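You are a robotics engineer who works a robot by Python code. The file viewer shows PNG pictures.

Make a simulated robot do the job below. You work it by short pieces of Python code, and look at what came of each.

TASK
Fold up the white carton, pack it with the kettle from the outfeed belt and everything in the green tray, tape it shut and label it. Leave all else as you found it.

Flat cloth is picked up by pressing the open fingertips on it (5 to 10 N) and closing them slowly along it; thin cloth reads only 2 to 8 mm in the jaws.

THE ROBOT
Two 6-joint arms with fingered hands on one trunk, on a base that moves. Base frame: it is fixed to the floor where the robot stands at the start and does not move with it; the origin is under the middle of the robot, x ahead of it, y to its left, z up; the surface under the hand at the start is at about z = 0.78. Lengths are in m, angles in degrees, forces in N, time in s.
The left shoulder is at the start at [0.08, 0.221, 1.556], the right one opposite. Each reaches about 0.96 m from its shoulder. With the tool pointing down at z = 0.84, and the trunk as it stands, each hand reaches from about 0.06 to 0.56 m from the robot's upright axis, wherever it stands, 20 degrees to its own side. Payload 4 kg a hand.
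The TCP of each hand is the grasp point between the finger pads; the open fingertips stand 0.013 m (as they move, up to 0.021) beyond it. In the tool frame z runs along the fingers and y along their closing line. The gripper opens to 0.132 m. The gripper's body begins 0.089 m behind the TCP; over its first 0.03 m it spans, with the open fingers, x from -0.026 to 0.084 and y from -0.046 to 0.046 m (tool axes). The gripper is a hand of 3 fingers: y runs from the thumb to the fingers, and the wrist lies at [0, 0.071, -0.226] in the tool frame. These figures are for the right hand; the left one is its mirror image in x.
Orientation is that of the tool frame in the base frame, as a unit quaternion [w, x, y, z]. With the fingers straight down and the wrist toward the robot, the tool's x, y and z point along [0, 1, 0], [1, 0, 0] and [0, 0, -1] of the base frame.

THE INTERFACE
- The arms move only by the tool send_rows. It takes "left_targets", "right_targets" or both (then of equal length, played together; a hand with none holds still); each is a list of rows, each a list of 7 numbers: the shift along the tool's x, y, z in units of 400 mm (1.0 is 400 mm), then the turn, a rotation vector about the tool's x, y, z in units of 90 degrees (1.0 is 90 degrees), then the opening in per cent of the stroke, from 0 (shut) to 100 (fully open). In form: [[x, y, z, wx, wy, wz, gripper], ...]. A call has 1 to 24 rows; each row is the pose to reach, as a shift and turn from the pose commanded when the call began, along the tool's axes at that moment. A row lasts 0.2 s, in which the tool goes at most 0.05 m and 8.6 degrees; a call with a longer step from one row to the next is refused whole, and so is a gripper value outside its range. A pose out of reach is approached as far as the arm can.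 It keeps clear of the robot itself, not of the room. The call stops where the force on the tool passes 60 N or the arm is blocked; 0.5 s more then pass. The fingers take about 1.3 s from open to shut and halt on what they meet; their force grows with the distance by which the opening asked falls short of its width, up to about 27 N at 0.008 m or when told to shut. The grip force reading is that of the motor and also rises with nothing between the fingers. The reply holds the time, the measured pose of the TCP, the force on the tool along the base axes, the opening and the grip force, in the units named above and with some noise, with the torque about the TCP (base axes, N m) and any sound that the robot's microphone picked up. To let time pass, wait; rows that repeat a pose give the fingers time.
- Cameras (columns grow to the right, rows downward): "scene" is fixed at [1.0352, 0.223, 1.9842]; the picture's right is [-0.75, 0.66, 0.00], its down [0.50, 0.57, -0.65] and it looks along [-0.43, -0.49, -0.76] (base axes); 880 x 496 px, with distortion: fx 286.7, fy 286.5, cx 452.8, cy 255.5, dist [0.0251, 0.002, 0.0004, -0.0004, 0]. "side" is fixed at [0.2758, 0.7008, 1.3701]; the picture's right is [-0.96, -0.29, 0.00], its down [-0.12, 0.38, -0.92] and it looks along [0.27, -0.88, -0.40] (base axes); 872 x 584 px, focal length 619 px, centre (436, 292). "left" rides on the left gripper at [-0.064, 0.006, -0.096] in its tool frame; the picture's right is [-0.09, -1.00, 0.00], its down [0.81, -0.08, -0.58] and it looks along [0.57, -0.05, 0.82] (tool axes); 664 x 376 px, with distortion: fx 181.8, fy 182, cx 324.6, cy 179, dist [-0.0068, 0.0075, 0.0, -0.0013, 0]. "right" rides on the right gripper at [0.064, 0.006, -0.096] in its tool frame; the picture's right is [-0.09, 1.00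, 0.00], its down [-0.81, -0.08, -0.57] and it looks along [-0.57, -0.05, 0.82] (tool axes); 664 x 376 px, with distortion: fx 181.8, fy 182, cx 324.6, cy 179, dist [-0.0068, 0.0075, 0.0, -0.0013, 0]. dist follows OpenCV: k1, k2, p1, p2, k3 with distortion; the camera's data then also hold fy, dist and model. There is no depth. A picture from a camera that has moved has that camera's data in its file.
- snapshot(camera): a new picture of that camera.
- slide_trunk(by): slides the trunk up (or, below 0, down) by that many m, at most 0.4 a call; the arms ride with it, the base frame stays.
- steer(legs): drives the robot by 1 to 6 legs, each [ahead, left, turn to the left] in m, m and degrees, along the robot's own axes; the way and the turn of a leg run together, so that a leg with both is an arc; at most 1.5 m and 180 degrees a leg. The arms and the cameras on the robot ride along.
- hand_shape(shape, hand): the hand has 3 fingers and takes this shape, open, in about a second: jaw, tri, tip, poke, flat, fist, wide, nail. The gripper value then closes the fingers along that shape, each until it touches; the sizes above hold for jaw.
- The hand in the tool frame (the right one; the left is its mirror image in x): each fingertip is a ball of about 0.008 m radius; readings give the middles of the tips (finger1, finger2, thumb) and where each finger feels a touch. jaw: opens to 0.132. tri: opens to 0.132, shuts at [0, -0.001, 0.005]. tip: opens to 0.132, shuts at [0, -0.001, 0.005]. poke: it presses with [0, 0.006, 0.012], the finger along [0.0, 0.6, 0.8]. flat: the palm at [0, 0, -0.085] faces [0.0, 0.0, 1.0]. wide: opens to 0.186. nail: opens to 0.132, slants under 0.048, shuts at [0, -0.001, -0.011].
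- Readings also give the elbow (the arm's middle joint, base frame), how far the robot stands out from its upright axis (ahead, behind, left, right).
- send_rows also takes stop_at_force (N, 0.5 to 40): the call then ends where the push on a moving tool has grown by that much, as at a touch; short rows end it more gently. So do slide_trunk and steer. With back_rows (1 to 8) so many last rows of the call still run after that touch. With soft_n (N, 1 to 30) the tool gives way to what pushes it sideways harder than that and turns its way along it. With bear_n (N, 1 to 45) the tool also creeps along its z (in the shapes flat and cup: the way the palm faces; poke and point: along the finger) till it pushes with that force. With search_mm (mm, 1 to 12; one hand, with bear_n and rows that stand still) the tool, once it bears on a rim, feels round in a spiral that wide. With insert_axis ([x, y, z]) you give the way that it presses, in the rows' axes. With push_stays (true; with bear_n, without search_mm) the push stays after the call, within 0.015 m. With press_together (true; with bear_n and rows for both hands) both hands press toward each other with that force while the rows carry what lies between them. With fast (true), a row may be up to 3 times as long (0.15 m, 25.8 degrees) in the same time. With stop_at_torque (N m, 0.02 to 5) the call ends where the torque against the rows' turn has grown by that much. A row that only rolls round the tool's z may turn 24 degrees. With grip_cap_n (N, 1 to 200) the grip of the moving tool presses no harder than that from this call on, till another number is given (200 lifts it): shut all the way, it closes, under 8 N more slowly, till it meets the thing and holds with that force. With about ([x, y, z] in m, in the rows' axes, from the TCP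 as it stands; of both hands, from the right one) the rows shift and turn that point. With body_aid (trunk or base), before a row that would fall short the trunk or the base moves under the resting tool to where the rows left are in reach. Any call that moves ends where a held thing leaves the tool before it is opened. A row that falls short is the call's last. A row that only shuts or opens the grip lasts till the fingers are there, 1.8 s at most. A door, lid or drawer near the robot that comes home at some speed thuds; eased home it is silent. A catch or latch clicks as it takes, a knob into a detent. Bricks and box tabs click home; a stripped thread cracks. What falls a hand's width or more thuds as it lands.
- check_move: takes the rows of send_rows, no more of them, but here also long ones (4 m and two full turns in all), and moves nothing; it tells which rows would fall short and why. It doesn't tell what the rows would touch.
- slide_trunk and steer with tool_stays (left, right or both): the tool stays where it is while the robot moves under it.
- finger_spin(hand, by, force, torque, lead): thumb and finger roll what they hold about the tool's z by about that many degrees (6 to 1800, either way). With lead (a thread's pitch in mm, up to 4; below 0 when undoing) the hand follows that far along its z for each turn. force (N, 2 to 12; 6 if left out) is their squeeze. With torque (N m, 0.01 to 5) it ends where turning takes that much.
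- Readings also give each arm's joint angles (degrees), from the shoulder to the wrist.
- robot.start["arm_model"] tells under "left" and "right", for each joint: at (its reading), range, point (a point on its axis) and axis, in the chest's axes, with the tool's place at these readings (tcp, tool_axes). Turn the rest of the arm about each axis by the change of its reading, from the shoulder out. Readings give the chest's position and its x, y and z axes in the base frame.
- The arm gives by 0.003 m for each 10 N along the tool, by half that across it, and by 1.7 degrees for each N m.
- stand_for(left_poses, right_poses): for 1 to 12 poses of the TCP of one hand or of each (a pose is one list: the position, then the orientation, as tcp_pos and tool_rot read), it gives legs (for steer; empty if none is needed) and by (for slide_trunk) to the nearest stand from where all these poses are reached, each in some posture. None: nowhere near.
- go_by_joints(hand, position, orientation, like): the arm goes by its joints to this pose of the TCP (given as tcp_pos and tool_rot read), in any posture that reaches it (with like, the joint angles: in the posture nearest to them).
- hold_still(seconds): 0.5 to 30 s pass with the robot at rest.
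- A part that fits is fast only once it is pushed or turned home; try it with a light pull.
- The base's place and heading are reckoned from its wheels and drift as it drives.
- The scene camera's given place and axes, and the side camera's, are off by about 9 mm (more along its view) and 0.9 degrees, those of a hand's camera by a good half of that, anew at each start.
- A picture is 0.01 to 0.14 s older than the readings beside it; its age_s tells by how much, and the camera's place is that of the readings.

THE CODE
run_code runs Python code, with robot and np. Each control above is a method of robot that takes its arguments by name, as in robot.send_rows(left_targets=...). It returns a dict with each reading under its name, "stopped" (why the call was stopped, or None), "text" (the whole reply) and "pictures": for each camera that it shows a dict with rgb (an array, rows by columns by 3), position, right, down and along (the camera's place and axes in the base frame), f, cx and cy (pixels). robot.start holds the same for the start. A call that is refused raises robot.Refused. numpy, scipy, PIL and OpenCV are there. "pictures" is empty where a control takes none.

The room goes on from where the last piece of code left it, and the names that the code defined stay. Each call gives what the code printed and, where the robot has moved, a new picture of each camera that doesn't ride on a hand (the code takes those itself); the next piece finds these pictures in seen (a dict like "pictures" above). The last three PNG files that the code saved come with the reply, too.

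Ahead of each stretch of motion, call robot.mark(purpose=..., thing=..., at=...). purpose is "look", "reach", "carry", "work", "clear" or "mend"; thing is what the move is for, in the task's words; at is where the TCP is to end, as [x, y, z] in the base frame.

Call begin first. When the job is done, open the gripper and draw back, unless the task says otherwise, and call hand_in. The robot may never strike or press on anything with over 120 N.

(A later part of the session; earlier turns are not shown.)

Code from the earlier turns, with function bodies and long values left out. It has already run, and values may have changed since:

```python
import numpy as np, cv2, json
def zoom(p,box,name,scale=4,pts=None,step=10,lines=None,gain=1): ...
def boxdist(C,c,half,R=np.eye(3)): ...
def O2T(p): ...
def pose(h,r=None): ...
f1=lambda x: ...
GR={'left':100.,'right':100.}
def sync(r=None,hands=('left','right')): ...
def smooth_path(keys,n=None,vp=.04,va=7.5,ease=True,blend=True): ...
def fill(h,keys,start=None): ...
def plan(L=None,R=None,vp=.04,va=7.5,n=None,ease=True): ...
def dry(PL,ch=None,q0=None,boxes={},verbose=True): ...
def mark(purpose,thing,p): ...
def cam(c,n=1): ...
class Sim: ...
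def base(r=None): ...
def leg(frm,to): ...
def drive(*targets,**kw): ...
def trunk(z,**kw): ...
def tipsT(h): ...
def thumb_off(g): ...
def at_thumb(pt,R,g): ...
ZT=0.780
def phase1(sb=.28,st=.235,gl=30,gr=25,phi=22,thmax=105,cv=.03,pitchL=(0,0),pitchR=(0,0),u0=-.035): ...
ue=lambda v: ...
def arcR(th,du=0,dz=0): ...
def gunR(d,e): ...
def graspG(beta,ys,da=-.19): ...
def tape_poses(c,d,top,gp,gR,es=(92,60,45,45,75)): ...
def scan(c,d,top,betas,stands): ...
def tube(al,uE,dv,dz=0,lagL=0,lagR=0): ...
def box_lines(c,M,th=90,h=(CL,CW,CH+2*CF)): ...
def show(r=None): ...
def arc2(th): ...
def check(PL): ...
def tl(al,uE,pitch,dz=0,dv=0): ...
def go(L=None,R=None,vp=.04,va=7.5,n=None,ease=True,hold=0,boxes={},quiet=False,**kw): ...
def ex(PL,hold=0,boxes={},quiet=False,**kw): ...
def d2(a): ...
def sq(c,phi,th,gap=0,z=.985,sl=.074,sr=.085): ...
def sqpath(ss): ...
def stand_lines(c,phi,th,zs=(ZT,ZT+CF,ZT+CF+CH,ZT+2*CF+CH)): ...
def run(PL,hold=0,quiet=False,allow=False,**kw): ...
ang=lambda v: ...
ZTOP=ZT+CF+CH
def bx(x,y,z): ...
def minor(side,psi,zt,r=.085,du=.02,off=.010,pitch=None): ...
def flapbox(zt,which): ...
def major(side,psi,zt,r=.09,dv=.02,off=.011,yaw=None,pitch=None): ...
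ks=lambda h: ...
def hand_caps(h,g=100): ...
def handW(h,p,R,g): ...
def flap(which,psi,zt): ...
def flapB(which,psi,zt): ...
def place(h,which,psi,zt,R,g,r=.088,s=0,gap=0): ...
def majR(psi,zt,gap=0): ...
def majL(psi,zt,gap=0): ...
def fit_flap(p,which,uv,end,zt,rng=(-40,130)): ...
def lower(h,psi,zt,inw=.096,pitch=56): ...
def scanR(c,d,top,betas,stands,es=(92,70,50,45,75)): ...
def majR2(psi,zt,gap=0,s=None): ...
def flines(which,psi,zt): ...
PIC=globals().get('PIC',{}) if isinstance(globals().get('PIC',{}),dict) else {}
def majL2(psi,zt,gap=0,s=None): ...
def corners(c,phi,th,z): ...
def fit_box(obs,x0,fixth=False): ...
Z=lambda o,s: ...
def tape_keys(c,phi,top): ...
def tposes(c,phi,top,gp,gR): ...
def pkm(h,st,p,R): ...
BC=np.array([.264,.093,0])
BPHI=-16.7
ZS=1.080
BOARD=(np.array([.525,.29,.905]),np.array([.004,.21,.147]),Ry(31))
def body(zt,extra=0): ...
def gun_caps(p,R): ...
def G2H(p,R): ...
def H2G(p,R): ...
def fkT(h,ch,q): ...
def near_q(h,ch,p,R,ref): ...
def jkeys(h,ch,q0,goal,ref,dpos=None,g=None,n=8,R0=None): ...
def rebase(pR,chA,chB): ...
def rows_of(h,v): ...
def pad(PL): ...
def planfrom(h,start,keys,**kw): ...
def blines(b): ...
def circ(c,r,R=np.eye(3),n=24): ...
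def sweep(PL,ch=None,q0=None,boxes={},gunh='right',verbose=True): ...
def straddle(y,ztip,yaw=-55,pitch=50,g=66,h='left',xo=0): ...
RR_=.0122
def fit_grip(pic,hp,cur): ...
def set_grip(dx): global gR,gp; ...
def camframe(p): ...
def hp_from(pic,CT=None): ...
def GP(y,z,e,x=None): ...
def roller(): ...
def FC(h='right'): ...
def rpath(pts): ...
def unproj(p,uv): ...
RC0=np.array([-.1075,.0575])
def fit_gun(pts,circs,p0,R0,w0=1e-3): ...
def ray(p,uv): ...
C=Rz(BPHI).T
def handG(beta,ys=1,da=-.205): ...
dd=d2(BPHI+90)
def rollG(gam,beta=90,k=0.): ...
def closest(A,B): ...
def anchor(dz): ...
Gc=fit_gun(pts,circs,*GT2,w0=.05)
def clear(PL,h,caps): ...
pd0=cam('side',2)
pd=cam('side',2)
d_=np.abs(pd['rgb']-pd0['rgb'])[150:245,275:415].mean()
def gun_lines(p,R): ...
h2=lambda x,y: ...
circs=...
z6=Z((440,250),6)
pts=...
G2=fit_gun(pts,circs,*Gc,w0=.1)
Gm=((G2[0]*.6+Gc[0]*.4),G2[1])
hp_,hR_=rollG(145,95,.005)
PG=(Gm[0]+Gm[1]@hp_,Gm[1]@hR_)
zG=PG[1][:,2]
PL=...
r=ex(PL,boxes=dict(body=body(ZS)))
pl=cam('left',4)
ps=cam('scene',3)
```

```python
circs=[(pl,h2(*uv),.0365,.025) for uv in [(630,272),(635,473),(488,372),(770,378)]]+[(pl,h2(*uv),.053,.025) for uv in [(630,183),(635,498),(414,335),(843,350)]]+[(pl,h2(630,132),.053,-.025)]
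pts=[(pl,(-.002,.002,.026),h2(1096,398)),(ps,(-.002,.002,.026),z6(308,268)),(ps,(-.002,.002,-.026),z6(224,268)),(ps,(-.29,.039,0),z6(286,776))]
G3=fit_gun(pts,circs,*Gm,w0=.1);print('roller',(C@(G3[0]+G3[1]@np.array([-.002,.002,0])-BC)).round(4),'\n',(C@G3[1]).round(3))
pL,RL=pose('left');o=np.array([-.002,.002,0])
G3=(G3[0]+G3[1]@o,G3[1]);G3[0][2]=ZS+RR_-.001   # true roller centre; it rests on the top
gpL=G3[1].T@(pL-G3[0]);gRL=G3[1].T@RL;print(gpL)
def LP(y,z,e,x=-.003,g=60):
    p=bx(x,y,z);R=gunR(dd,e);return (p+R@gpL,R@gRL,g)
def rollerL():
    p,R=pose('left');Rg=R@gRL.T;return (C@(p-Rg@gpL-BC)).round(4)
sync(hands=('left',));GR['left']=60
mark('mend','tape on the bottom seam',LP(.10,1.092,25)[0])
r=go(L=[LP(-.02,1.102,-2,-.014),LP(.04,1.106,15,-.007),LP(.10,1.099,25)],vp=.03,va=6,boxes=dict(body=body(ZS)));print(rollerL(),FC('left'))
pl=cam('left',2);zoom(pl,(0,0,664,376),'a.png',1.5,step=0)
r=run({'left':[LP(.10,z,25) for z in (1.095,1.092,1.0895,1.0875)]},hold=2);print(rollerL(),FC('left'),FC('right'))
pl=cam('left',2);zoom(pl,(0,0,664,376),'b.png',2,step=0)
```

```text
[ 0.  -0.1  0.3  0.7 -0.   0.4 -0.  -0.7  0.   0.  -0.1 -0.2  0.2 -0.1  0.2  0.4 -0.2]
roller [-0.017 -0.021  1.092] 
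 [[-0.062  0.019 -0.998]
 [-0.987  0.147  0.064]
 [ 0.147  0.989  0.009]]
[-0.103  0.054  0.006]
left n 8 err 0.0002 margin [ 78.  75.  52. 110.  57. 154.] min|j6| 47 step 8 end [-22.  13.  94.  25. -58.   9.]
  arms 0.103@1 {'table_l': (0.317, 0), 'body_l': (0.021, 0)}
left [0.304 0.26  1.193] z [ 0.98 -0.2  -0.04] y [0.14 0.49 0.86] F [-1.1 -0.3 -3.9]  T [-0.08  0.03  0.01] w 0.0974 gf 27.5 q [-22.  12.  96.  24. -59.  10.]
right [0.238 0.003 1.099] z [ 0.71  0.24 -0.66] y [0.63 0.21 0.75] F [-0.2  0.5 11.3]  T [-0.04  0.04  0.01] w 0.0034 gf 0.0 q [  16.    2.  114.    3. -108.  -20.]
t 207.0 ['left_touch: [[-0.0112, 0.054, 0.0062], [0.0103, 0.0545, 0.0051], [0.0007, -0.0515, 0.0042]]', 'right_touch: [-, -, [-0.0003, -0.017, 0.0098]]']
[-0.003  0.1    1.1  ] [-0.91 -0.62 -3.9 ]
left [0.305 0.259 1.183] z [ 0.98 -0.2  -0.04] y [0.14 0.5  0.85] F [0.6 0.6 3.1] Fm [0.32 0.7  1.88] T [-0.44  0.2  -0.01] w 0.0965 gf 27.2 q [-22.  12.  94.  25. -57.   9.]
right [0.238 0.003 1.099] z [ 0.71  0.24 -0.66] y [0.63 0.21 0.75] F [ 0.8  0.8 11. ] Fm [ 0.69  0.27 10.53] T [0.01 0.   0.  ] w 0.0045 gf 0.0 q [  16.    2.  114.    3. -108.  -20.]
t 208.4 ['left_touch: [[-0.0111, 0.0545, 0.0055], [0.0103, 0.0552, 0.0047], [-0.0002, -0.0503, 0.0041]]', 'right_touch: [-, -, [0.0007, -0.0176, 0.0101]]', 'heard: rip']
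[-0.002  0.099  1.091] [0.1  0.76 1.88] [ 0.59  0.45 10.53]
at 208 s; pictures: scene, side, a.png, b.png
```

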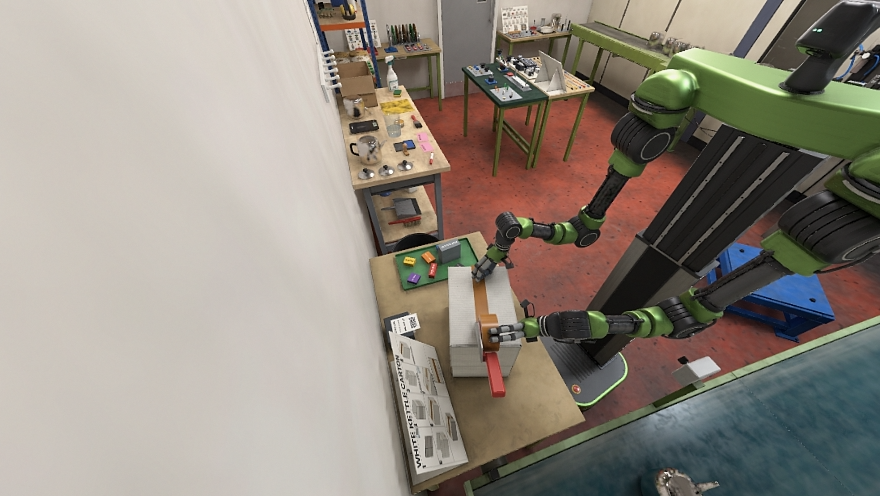

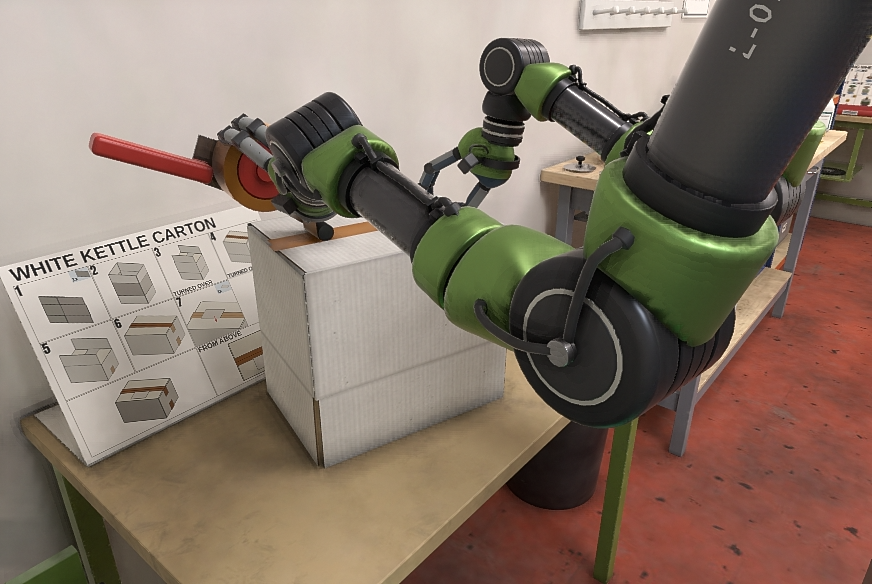

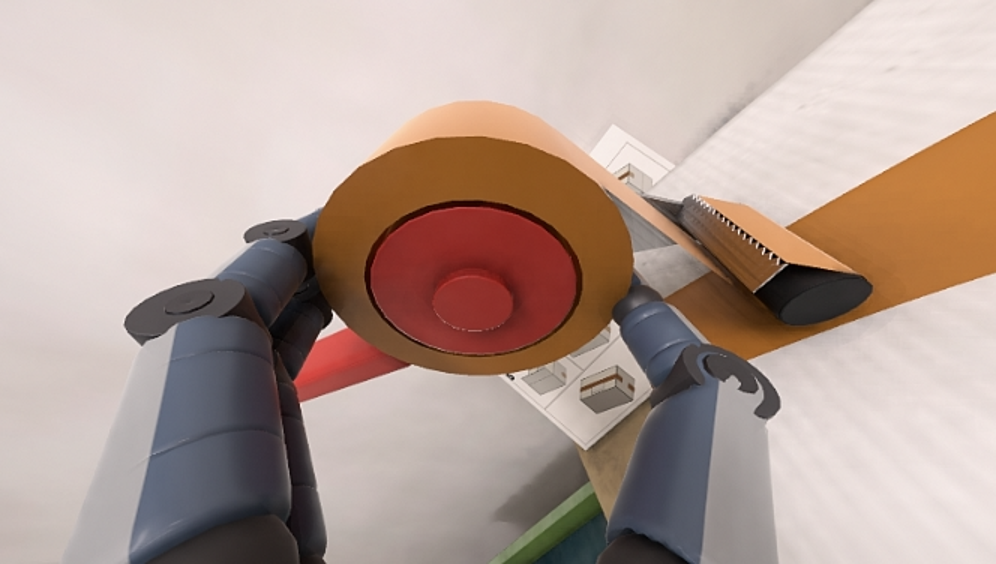

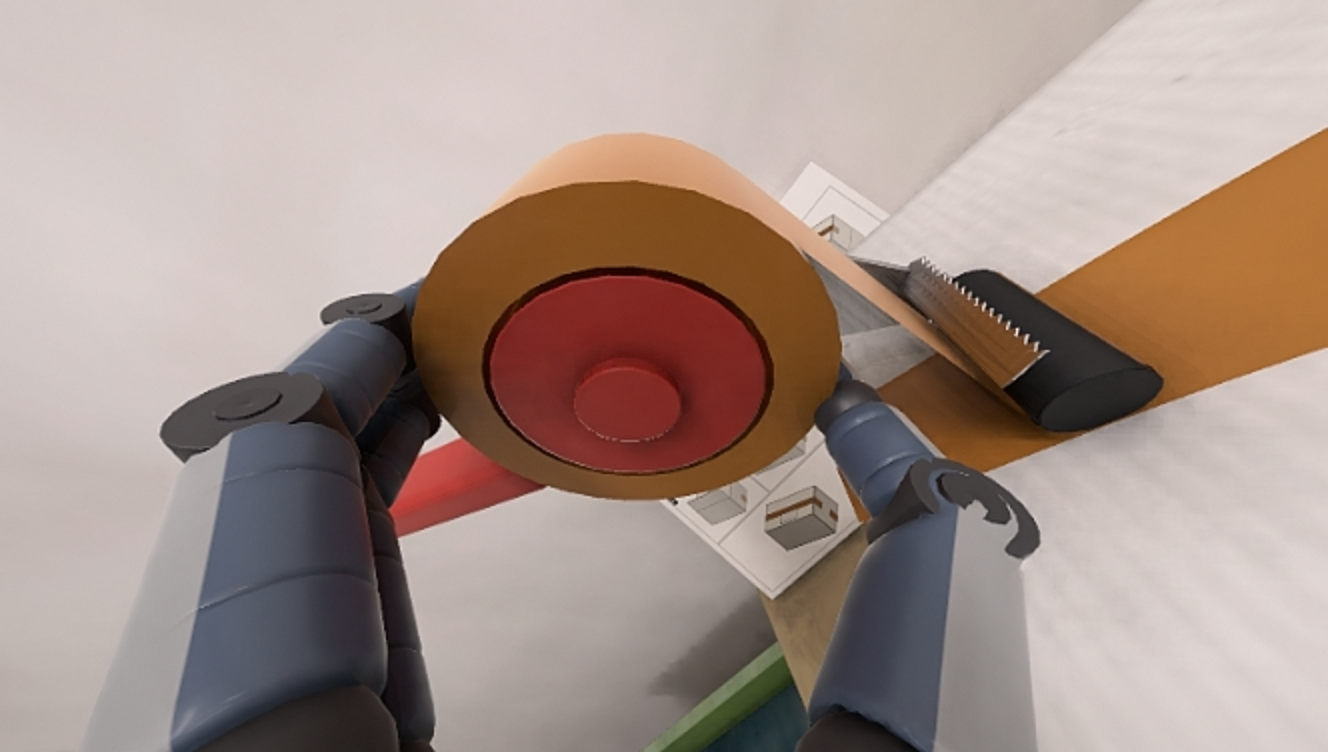

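```python
r=ex({'left':[LP(*k) for k in [(.108,1.0875,25),(.124,1.0875,24),(.141,1.0875,23),(.157,1.0875,22),(.170,1.087,21),(.178,1.0825,20),(.181,1.073,20),(.180,1.066,20)]]},hold=1,boxes=dict(body=body(ZS)));print(rollerL(),FC('left'),FC('right'))
pl=cam('left',3);pd=cam('side',3);zoom(pl,(0,0,664,376),'b.png',2,step=0,lines=stand_lines(BC,BPHI,90,(ZT,ZTOP)));zoom(pd,(170,170,370,340),'a.png',6,step=0)
```

```text
left n 8 err 0.0002 margin [ 86.  78.  53. 124.  55. 165.] min|j6| 57 step 3 end [-11.  15.  84.  40. -58.  -5.]
  arms 0.164@0 {'table_l': (0.318, 7), 'body_l': (0.042, 1)}
left [0.329 0.346 1.152] z [ 0.98 -0.2  -0.05] y [0.16 0.55 0.82] F [ 0.9  3.3 -3.1]  T [ 0.14  0.   -0.03] w 0.096 gf 26.9 q [-11.  14.  86.  39. -58.  -4.]
right [0.238 0.003 1.099] z [ 0.71  0.24 -0.67] y [0.63 0.21 0.75] F [-1.  -1.3 11.2]  T [-0.05  0.03  0.02] w 0.0025 gf 0.0 q [  16.    2.  114.    3. -108.  -20.]
t 210.7 ['left_touch: [[-0.011, 0.0549, 0.0052], [0.0106, 0.0544, 0.005], [0.0, -0.0493, 0.0037]]', 'right_touch: [-, -, [0.0, -0.0176, 0.0104]]', 'heard: rip']
[-0.004  0.183  1.065] [-0.08  3.42 -3.1 ] [-0.58 -1.51 11.2 ]
at 211 s; pictures: scene, side, b.png, a.png
```

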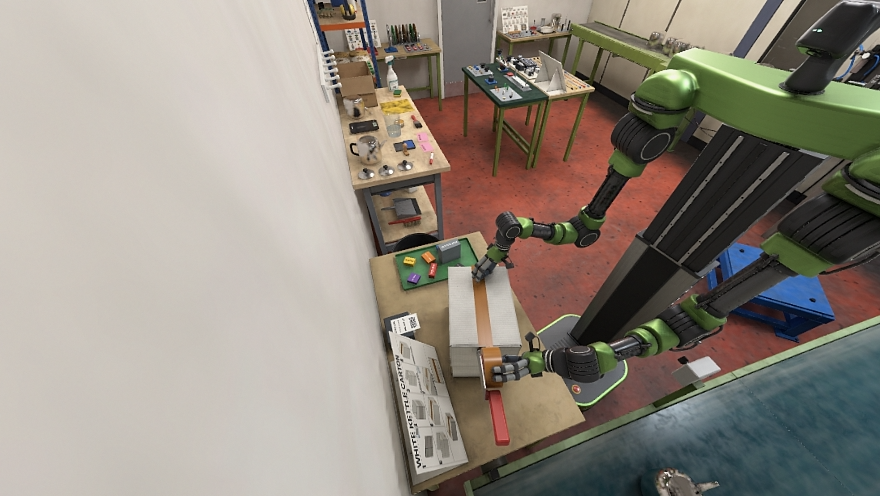

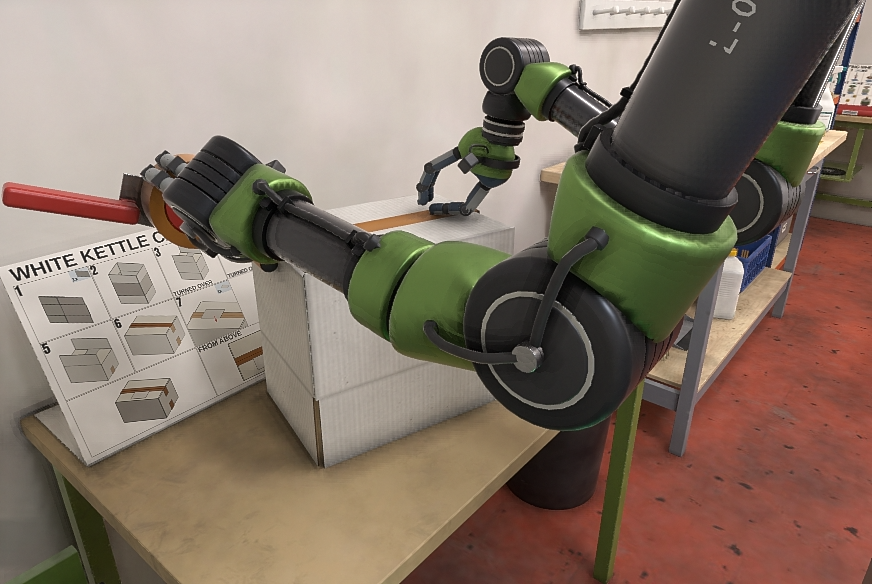

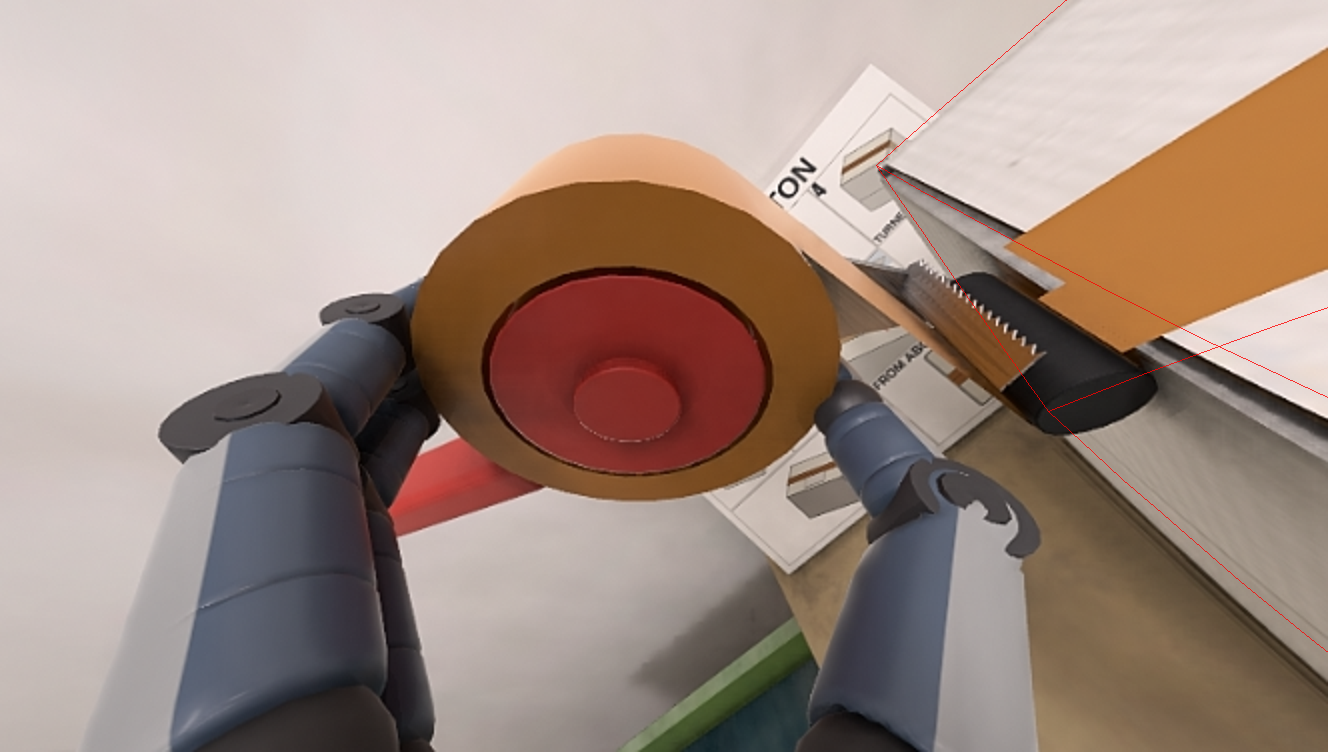

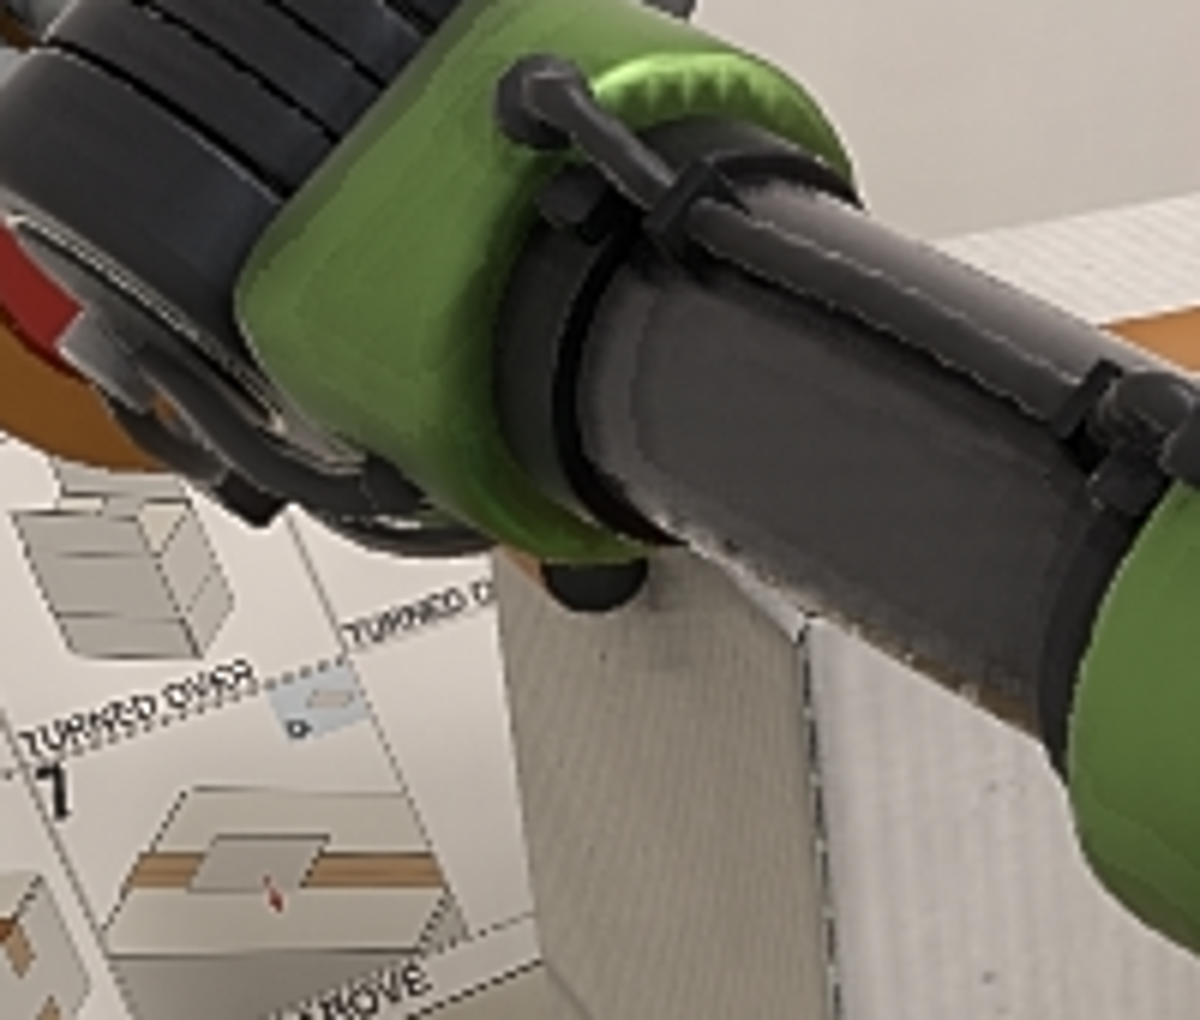

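```python
r=ex({'left':[LP(*k) for k in [(.178,1.064,20),(.178,1.055,20),(.178,1.044,20),(.178,1.033,20),(.178,1.022,20),(.178,1.016,20)]]},hold=2,boxes=dict(body=body(ZS)));print(rollerL(),FC('left'),FC('right'))
pl=cam('left',3);pd=cam('side',3);zoom(pl,(0,0,664,376),'b.png',2,step=0);zoom(pd,(170,190,370,360),'a.png',6,step=0)
```

```text
left n 6 err 0.0002 margin [ 96.  81.  62. 121.  57. 161.] min|j6| 52 step 2 end [-11.  15.  75.  43. -52. -11.]
  arms 0.240@3 {'table_l': (0.268, 5), 'body_l': (0.042, 5)}
!! off left 0.0043 0.8
left [0.328 0.345 1.103] z [ 0.98 -0.2  -0.05] y [0.16 0.55 0.82] F [ 1.4  6.1 -2.7] Fm [ 1.9   5.77 -2.11] T [ 0.32 -0.04 -0.06] w 0.0959 gf 27.1 q [-11.  14.  77.  42. -52. -11.]
right [0.238 0.003 1.099] z [ 0.71  0.24 -0.67] y [0.63 0.21 0.75] F [-0.3 -2.3 10.5] Fm [-0.76 -2.05 10.52] T [-0.07  0.06  0.02] w 0.0033 gf 0.1 q [  16.    2.  114.    3. -108.  -20.]
t 212.4 ['left_touch: [[-0.0111, 0.055, 0.0053], [0.0099, 0.0555, 0.0044], [0.0001, -0.0503, 0.0034]]', 'right_touch: [-, -, [0.0001, -0.0168, 0.0097]]', 'heard: rip']
[-0.005  0.183  1.016] [ 0.16  6.07 -2.11] [-0.14 -2.18 10.52]
at 212 s; pictures: scene, side, b.png, a.png
```

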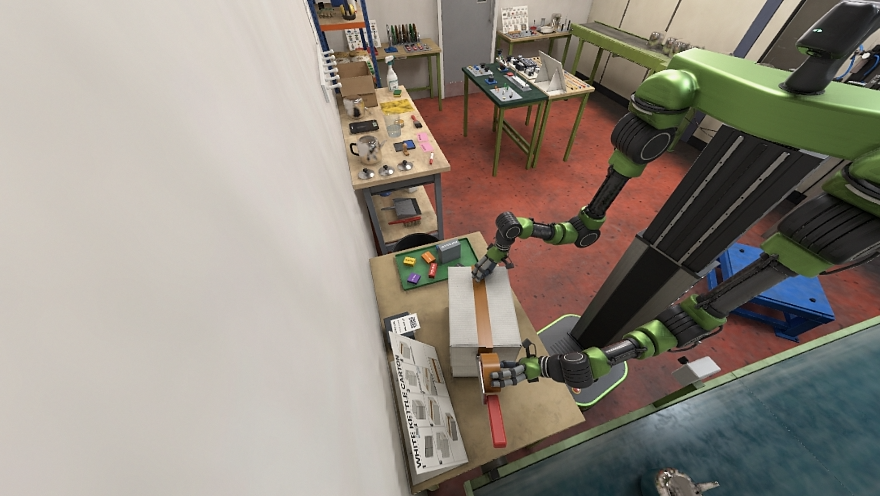

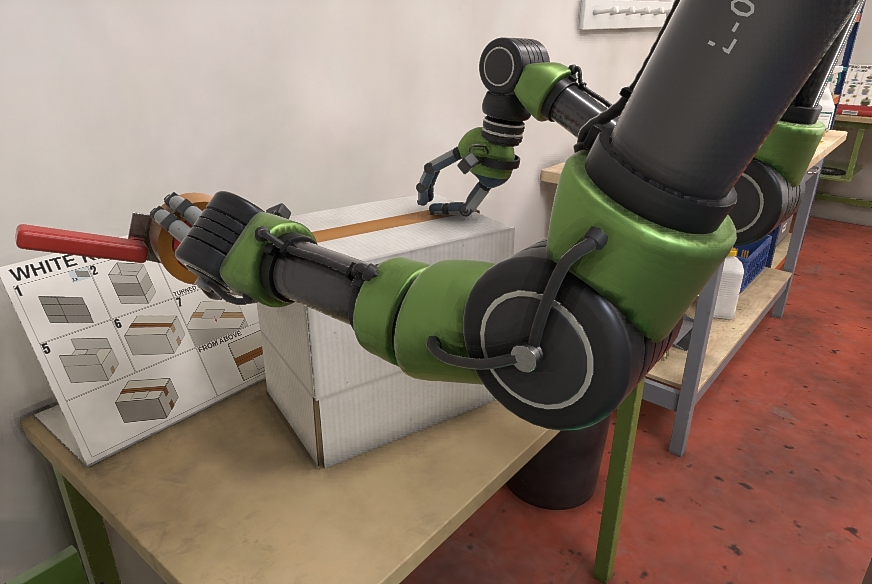

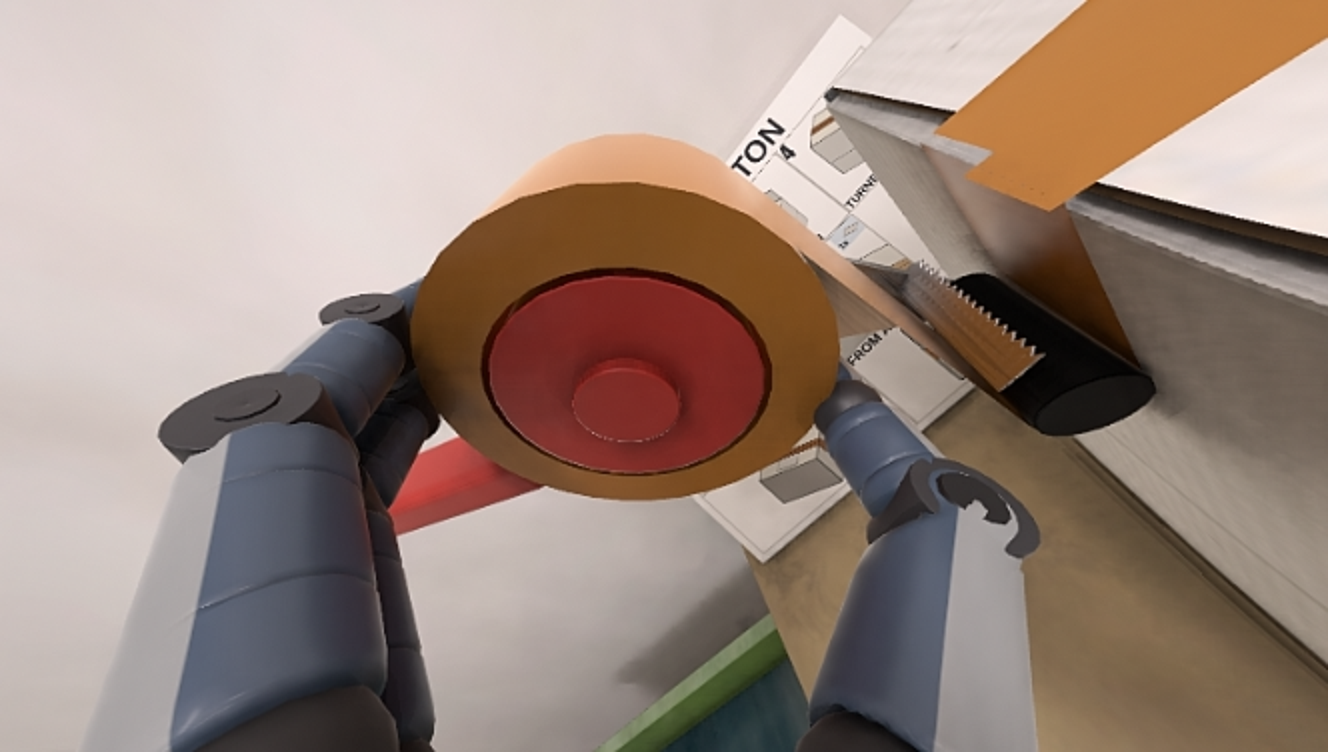

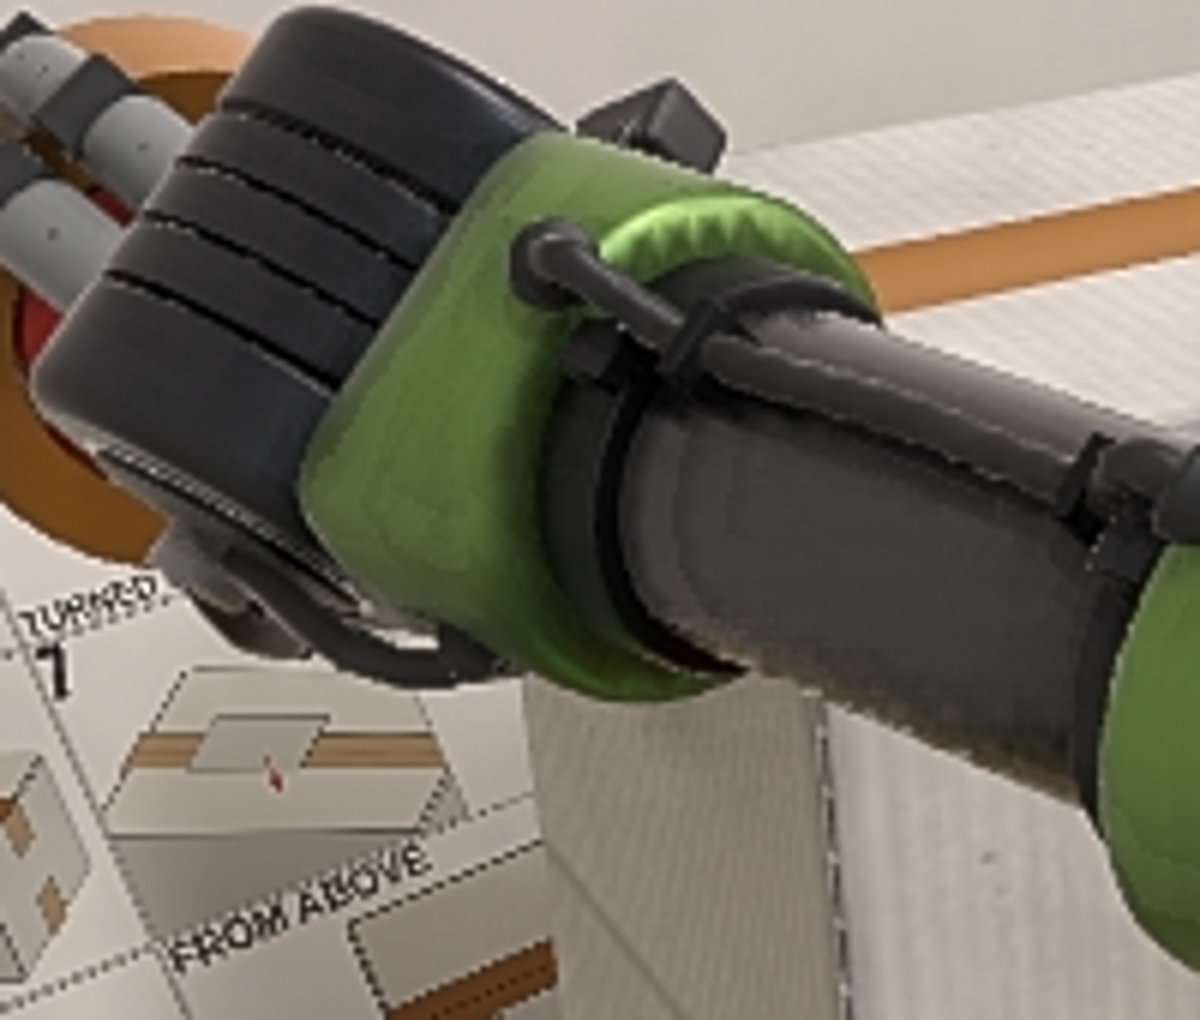

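```python
mark('work','tape on the bottom seam',LP(.185,1.012,56)[0])
K=[(.180,1.015,27),(.1815,1.014,34),(.182,1.013,41),(.1825,1.012,48),(.183,1.012,53),(.184,1.012,57)]
PL={'left':[LP(*k) for k in K]};print([round(boxdist(gun_caps(bx(-.003,y,z),gunR(dd,e))[5:],*body(ZS)),3) for y,z,e in K])
r=ex(PL,hold=1,boxes=dict(body=body(ZS)));print(rollerL(),FC('left'))
pl=cam('left',3);zoom(pl,(0,0,664,376),'b.png',2,step=0)
```

```text
[0.034, 0.027, 0.019, 0.011, 0.007, 0.004]
left n 6 err 0.0000 margin [ 83.  77.  61. 129.  65. 162.] min|j6| 46 step 9 end [-24.  11.  85.  -1. -46.   0.]
  arms 0.164@5 {'table_l': (0.272, 0), 'body_l': (0.008, 5)}
!! off left 0.0046 1.0
left [0.313 0.286 1.13 ] z [ 0.98 -0.19  0.01] y [-0.02 -0.04  1.  ] F [ 3.1  8.7 -1.1]  T [ 0.35 -0.05 -0.13] w 0.096 gf 26.5 q [-24.  11.  86.  -3. -46.   0.]
right [0.238 0.003 1.099] z [ 0.71  0.23 -0.67] y [0.63 0.21 0.75] F [-1.2 -2.8 11.9]  T [-0.07  0.05  0.01] w 0.0041 gf 0.1 q [  16.    2.  114.    3. -108.  -20.]
t 214.2 ['left_touch: [[-0.0104, 0.0545, 0.0049], [0.0101, 0.0552, 0.0048], [-0.0004, -0.0506, 0.0028]]', 'right_touch: [-, -, [0.0003, -0.0189, 0.0103]]']
[-0.003  0.19   1.014] [ 0.5   9.19 -1.1 ]
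at 214 s; pictures: scene, side, b.png
```

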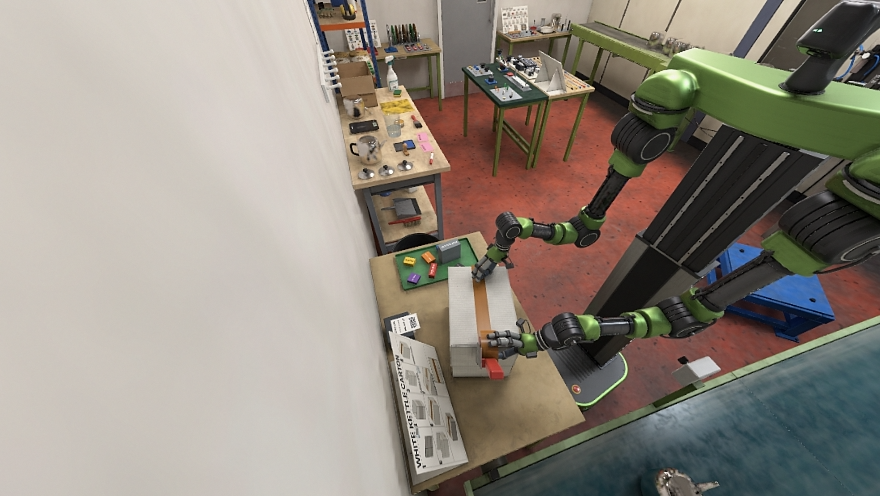

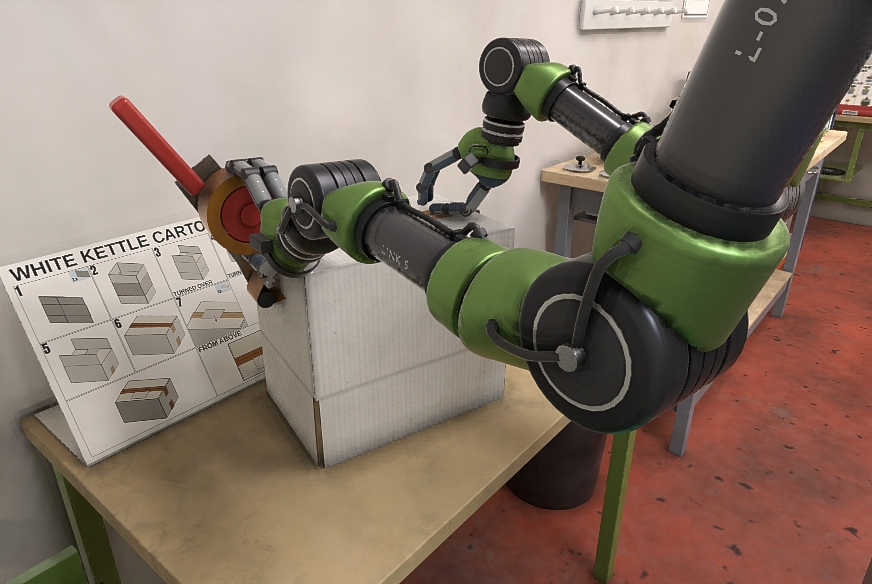

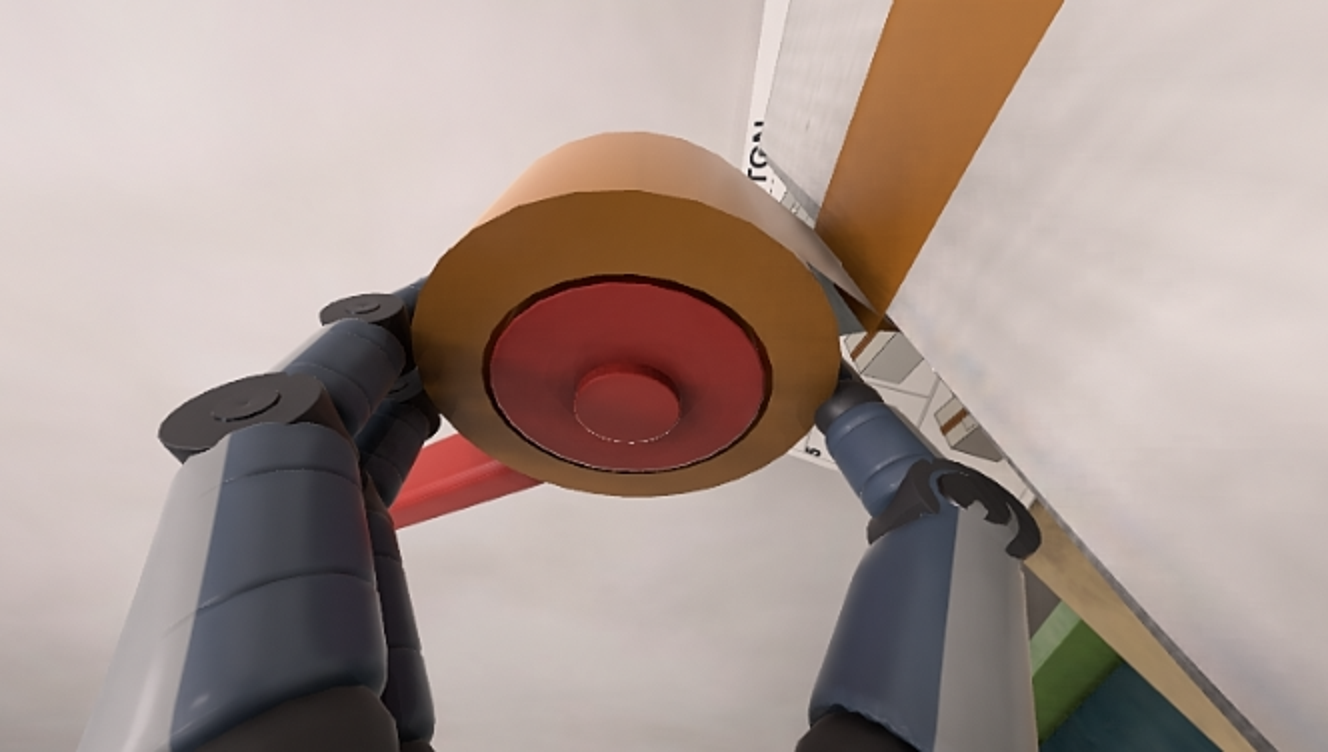

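```python
K=[(.192,1.012,57),(.205,1.011,57),(.222,1.011,56),(.24,1.012,54)]
r=ex({'left':[LP(*k) for k in K]},boxes=dict(body=body(ZS)),allow=True);print(rollerL(),FC('left'))
pl=cam('left',3);pd=cam('side',3);zoom(pl,(0,0,664,376),'b.png',2,step=0);zoom(pd,(170,190,370,360),'a.png',6,step=0)
```

```text
left n 4 err 0.0002 margin [ 84.  77.  61. 154.  69. 161.] min|j6| 45 step 5 end [-16.  13.  83.  10. -46. -11.]
  arms 0.171@0 {'table_l': (0.279, 2), 'body_l': (0.011, 0)}
left [0.329 0.341 1.128] z [ 0.98 -0.19  0.  ] y [0.   0.03 1.  ] F [ 0.3 -0.4 -5. ]  T [-0.03  0.1  -0.01] w 0.0959 gf 27.2 q [-16.  12.  84.   9. -47. -10.]
right [0.238 0.002 1.099] z [ 0.71  0.24 -0.67] y [0.63 0.21 0.75] F [-0.5 -0.5 11.3]  T [-0.03  0.03 -0.01] w 0.0035 gf 0.1 q [  16.    2.  114.    3. -108.  -20.]
t 215.5 ['left_touch: [[-0.011, 0.0552, 0.005], [0.0095, 0.0552, 0.0043], [-0.0001, -0.0499, 0.0033]]', 'right_touch: [-, -, [-0.0002, -0.0173, 0.0097]]']
[-0.003  0.239  1.013] [ 0.39 -0.32 -5.  ]
at 216 s; pictures: scene, side, b.png, a.png
```

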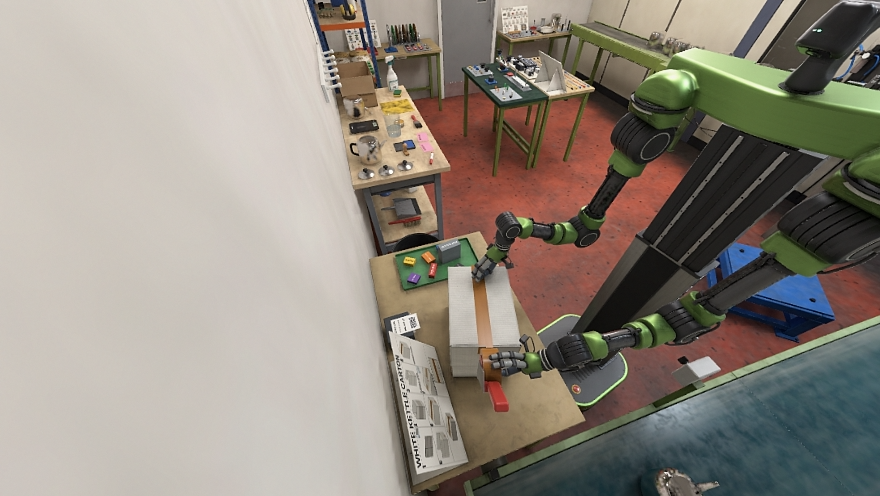

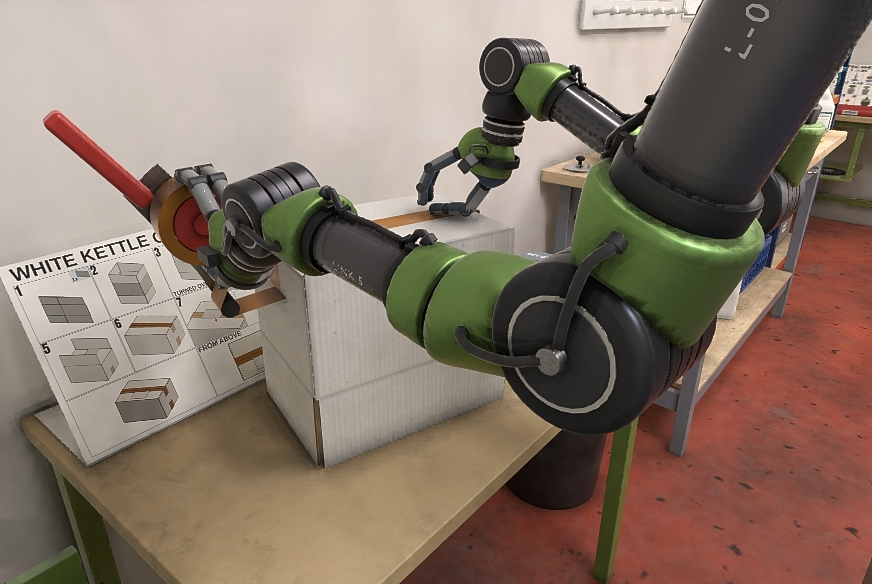

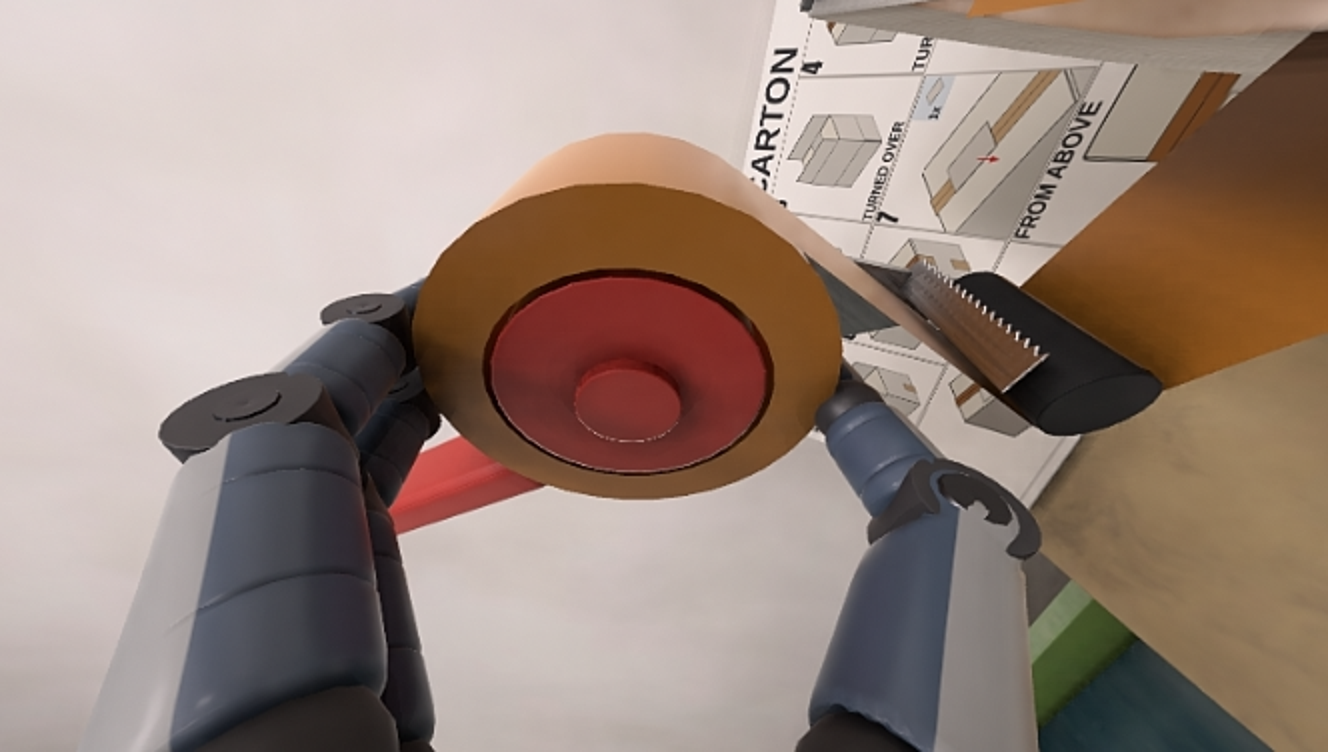

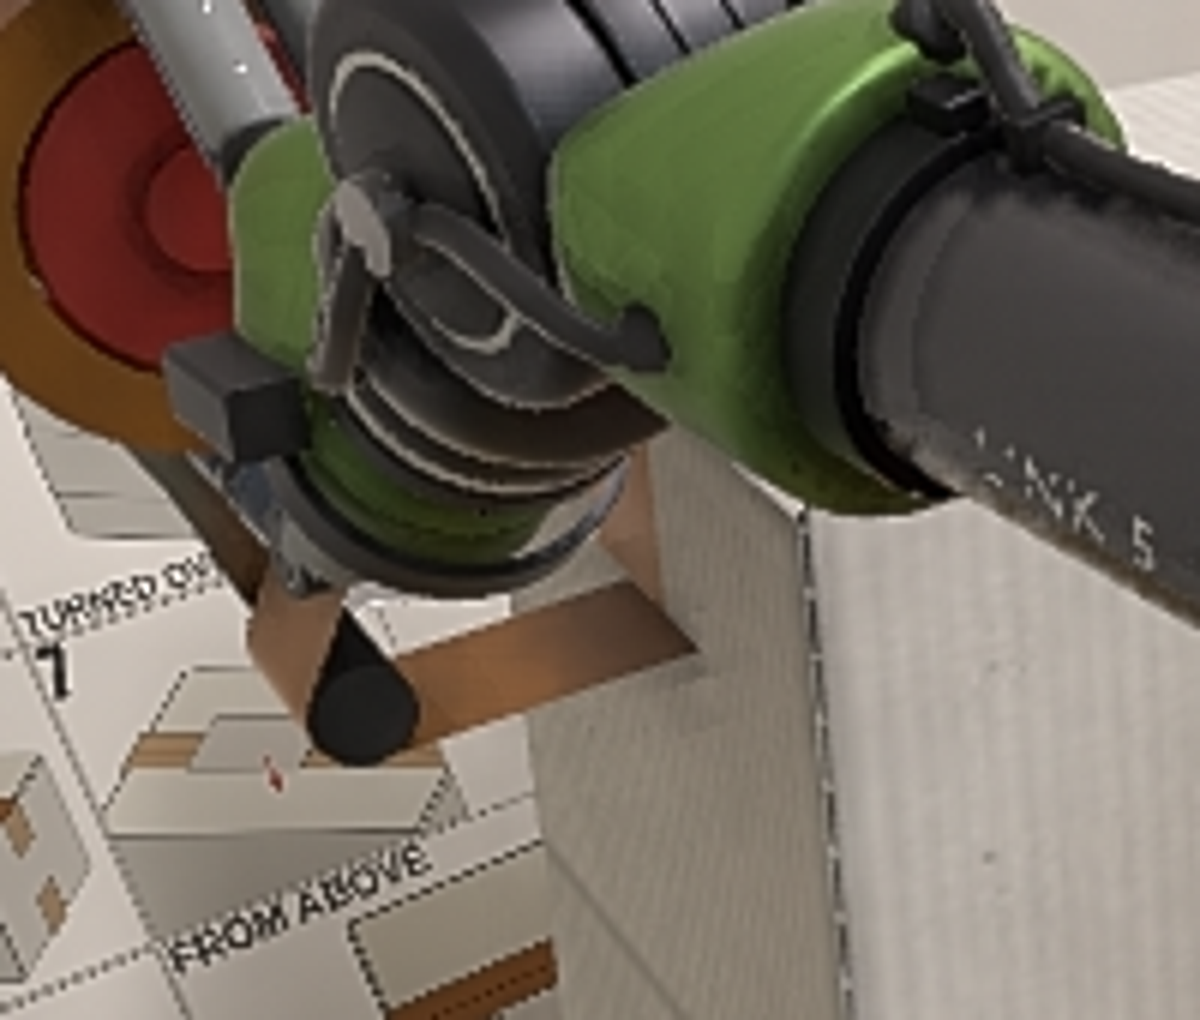

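```python
K=[(.250,1.008,62),(.264,1.002,70),(.278,.996,78),(.290,.992,84)]
PL={'left':[LP(*k) for k in K]};print([round(boxdist(gun_caps(bx(-.003,y,z),gunR(dd,e)),*body(ZS)),3) for y,z,e in K])
r=ex(PL,boxes=dict(body=body(ZS),board=BOARD),allow=True);print(rollerL(),FC('left'))
pl=cam('left',3);pd=cam('side',3);zoom(pl,(0,0,664,376),'b.png',2,step=0);zoom(pd,(140,190,370,380),'a.png',5,step=0)
```

```text
[0.042, 0.034, 0.03, 0.032]
left n 4 err 0.0000 margin [ 86.  78.  64. 137.  71. 163.] min|j6| 34 step 10 end [-21.  12.  76. -27. -34.  -2.]
  arms 0.220@0 {'table_l': (0.258, 3), 'body_l': (-0.014, 2), 'board_l': (0.226, 3)}
!! off left 0.0143 4.8
left [0.328 0.327 1.113] z [ 0.98 -0.22 -0.02] y [-0.08 -0.43  0.9 ] F [ 1.1  2.  25.2]  T [-1.22  3.92 -0.06] w 0.0957 gf 27.0 q [-21.  12.  81. -19. -42.  -9.]
right [0.237 0.002 1.098] z [ 0.71  0.24 -0.66] y [0.63 0.21 0.75] F [-2.3  0.1 10.2]  T [0.   0.07 0.02] w 0.004 gf 0.0 q [  16.    2.  114.    3. -108.  -20.]
t 216.9 ['left_touch: [[-0.0106, 0.0544, 0.0046], [0.0096, 0.0551, 0.0045], [-0.0002, -0.0499, 0.0027]]', 'right_touch: [-, -, [0.0003, -0.0177, 0.0092]]', 'heard: snap']
[-0.007  0.28   1.003] [ 0.51  2.22 25.2 ]
at 217 s; pictures: scene, side, b.png, a.png
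```

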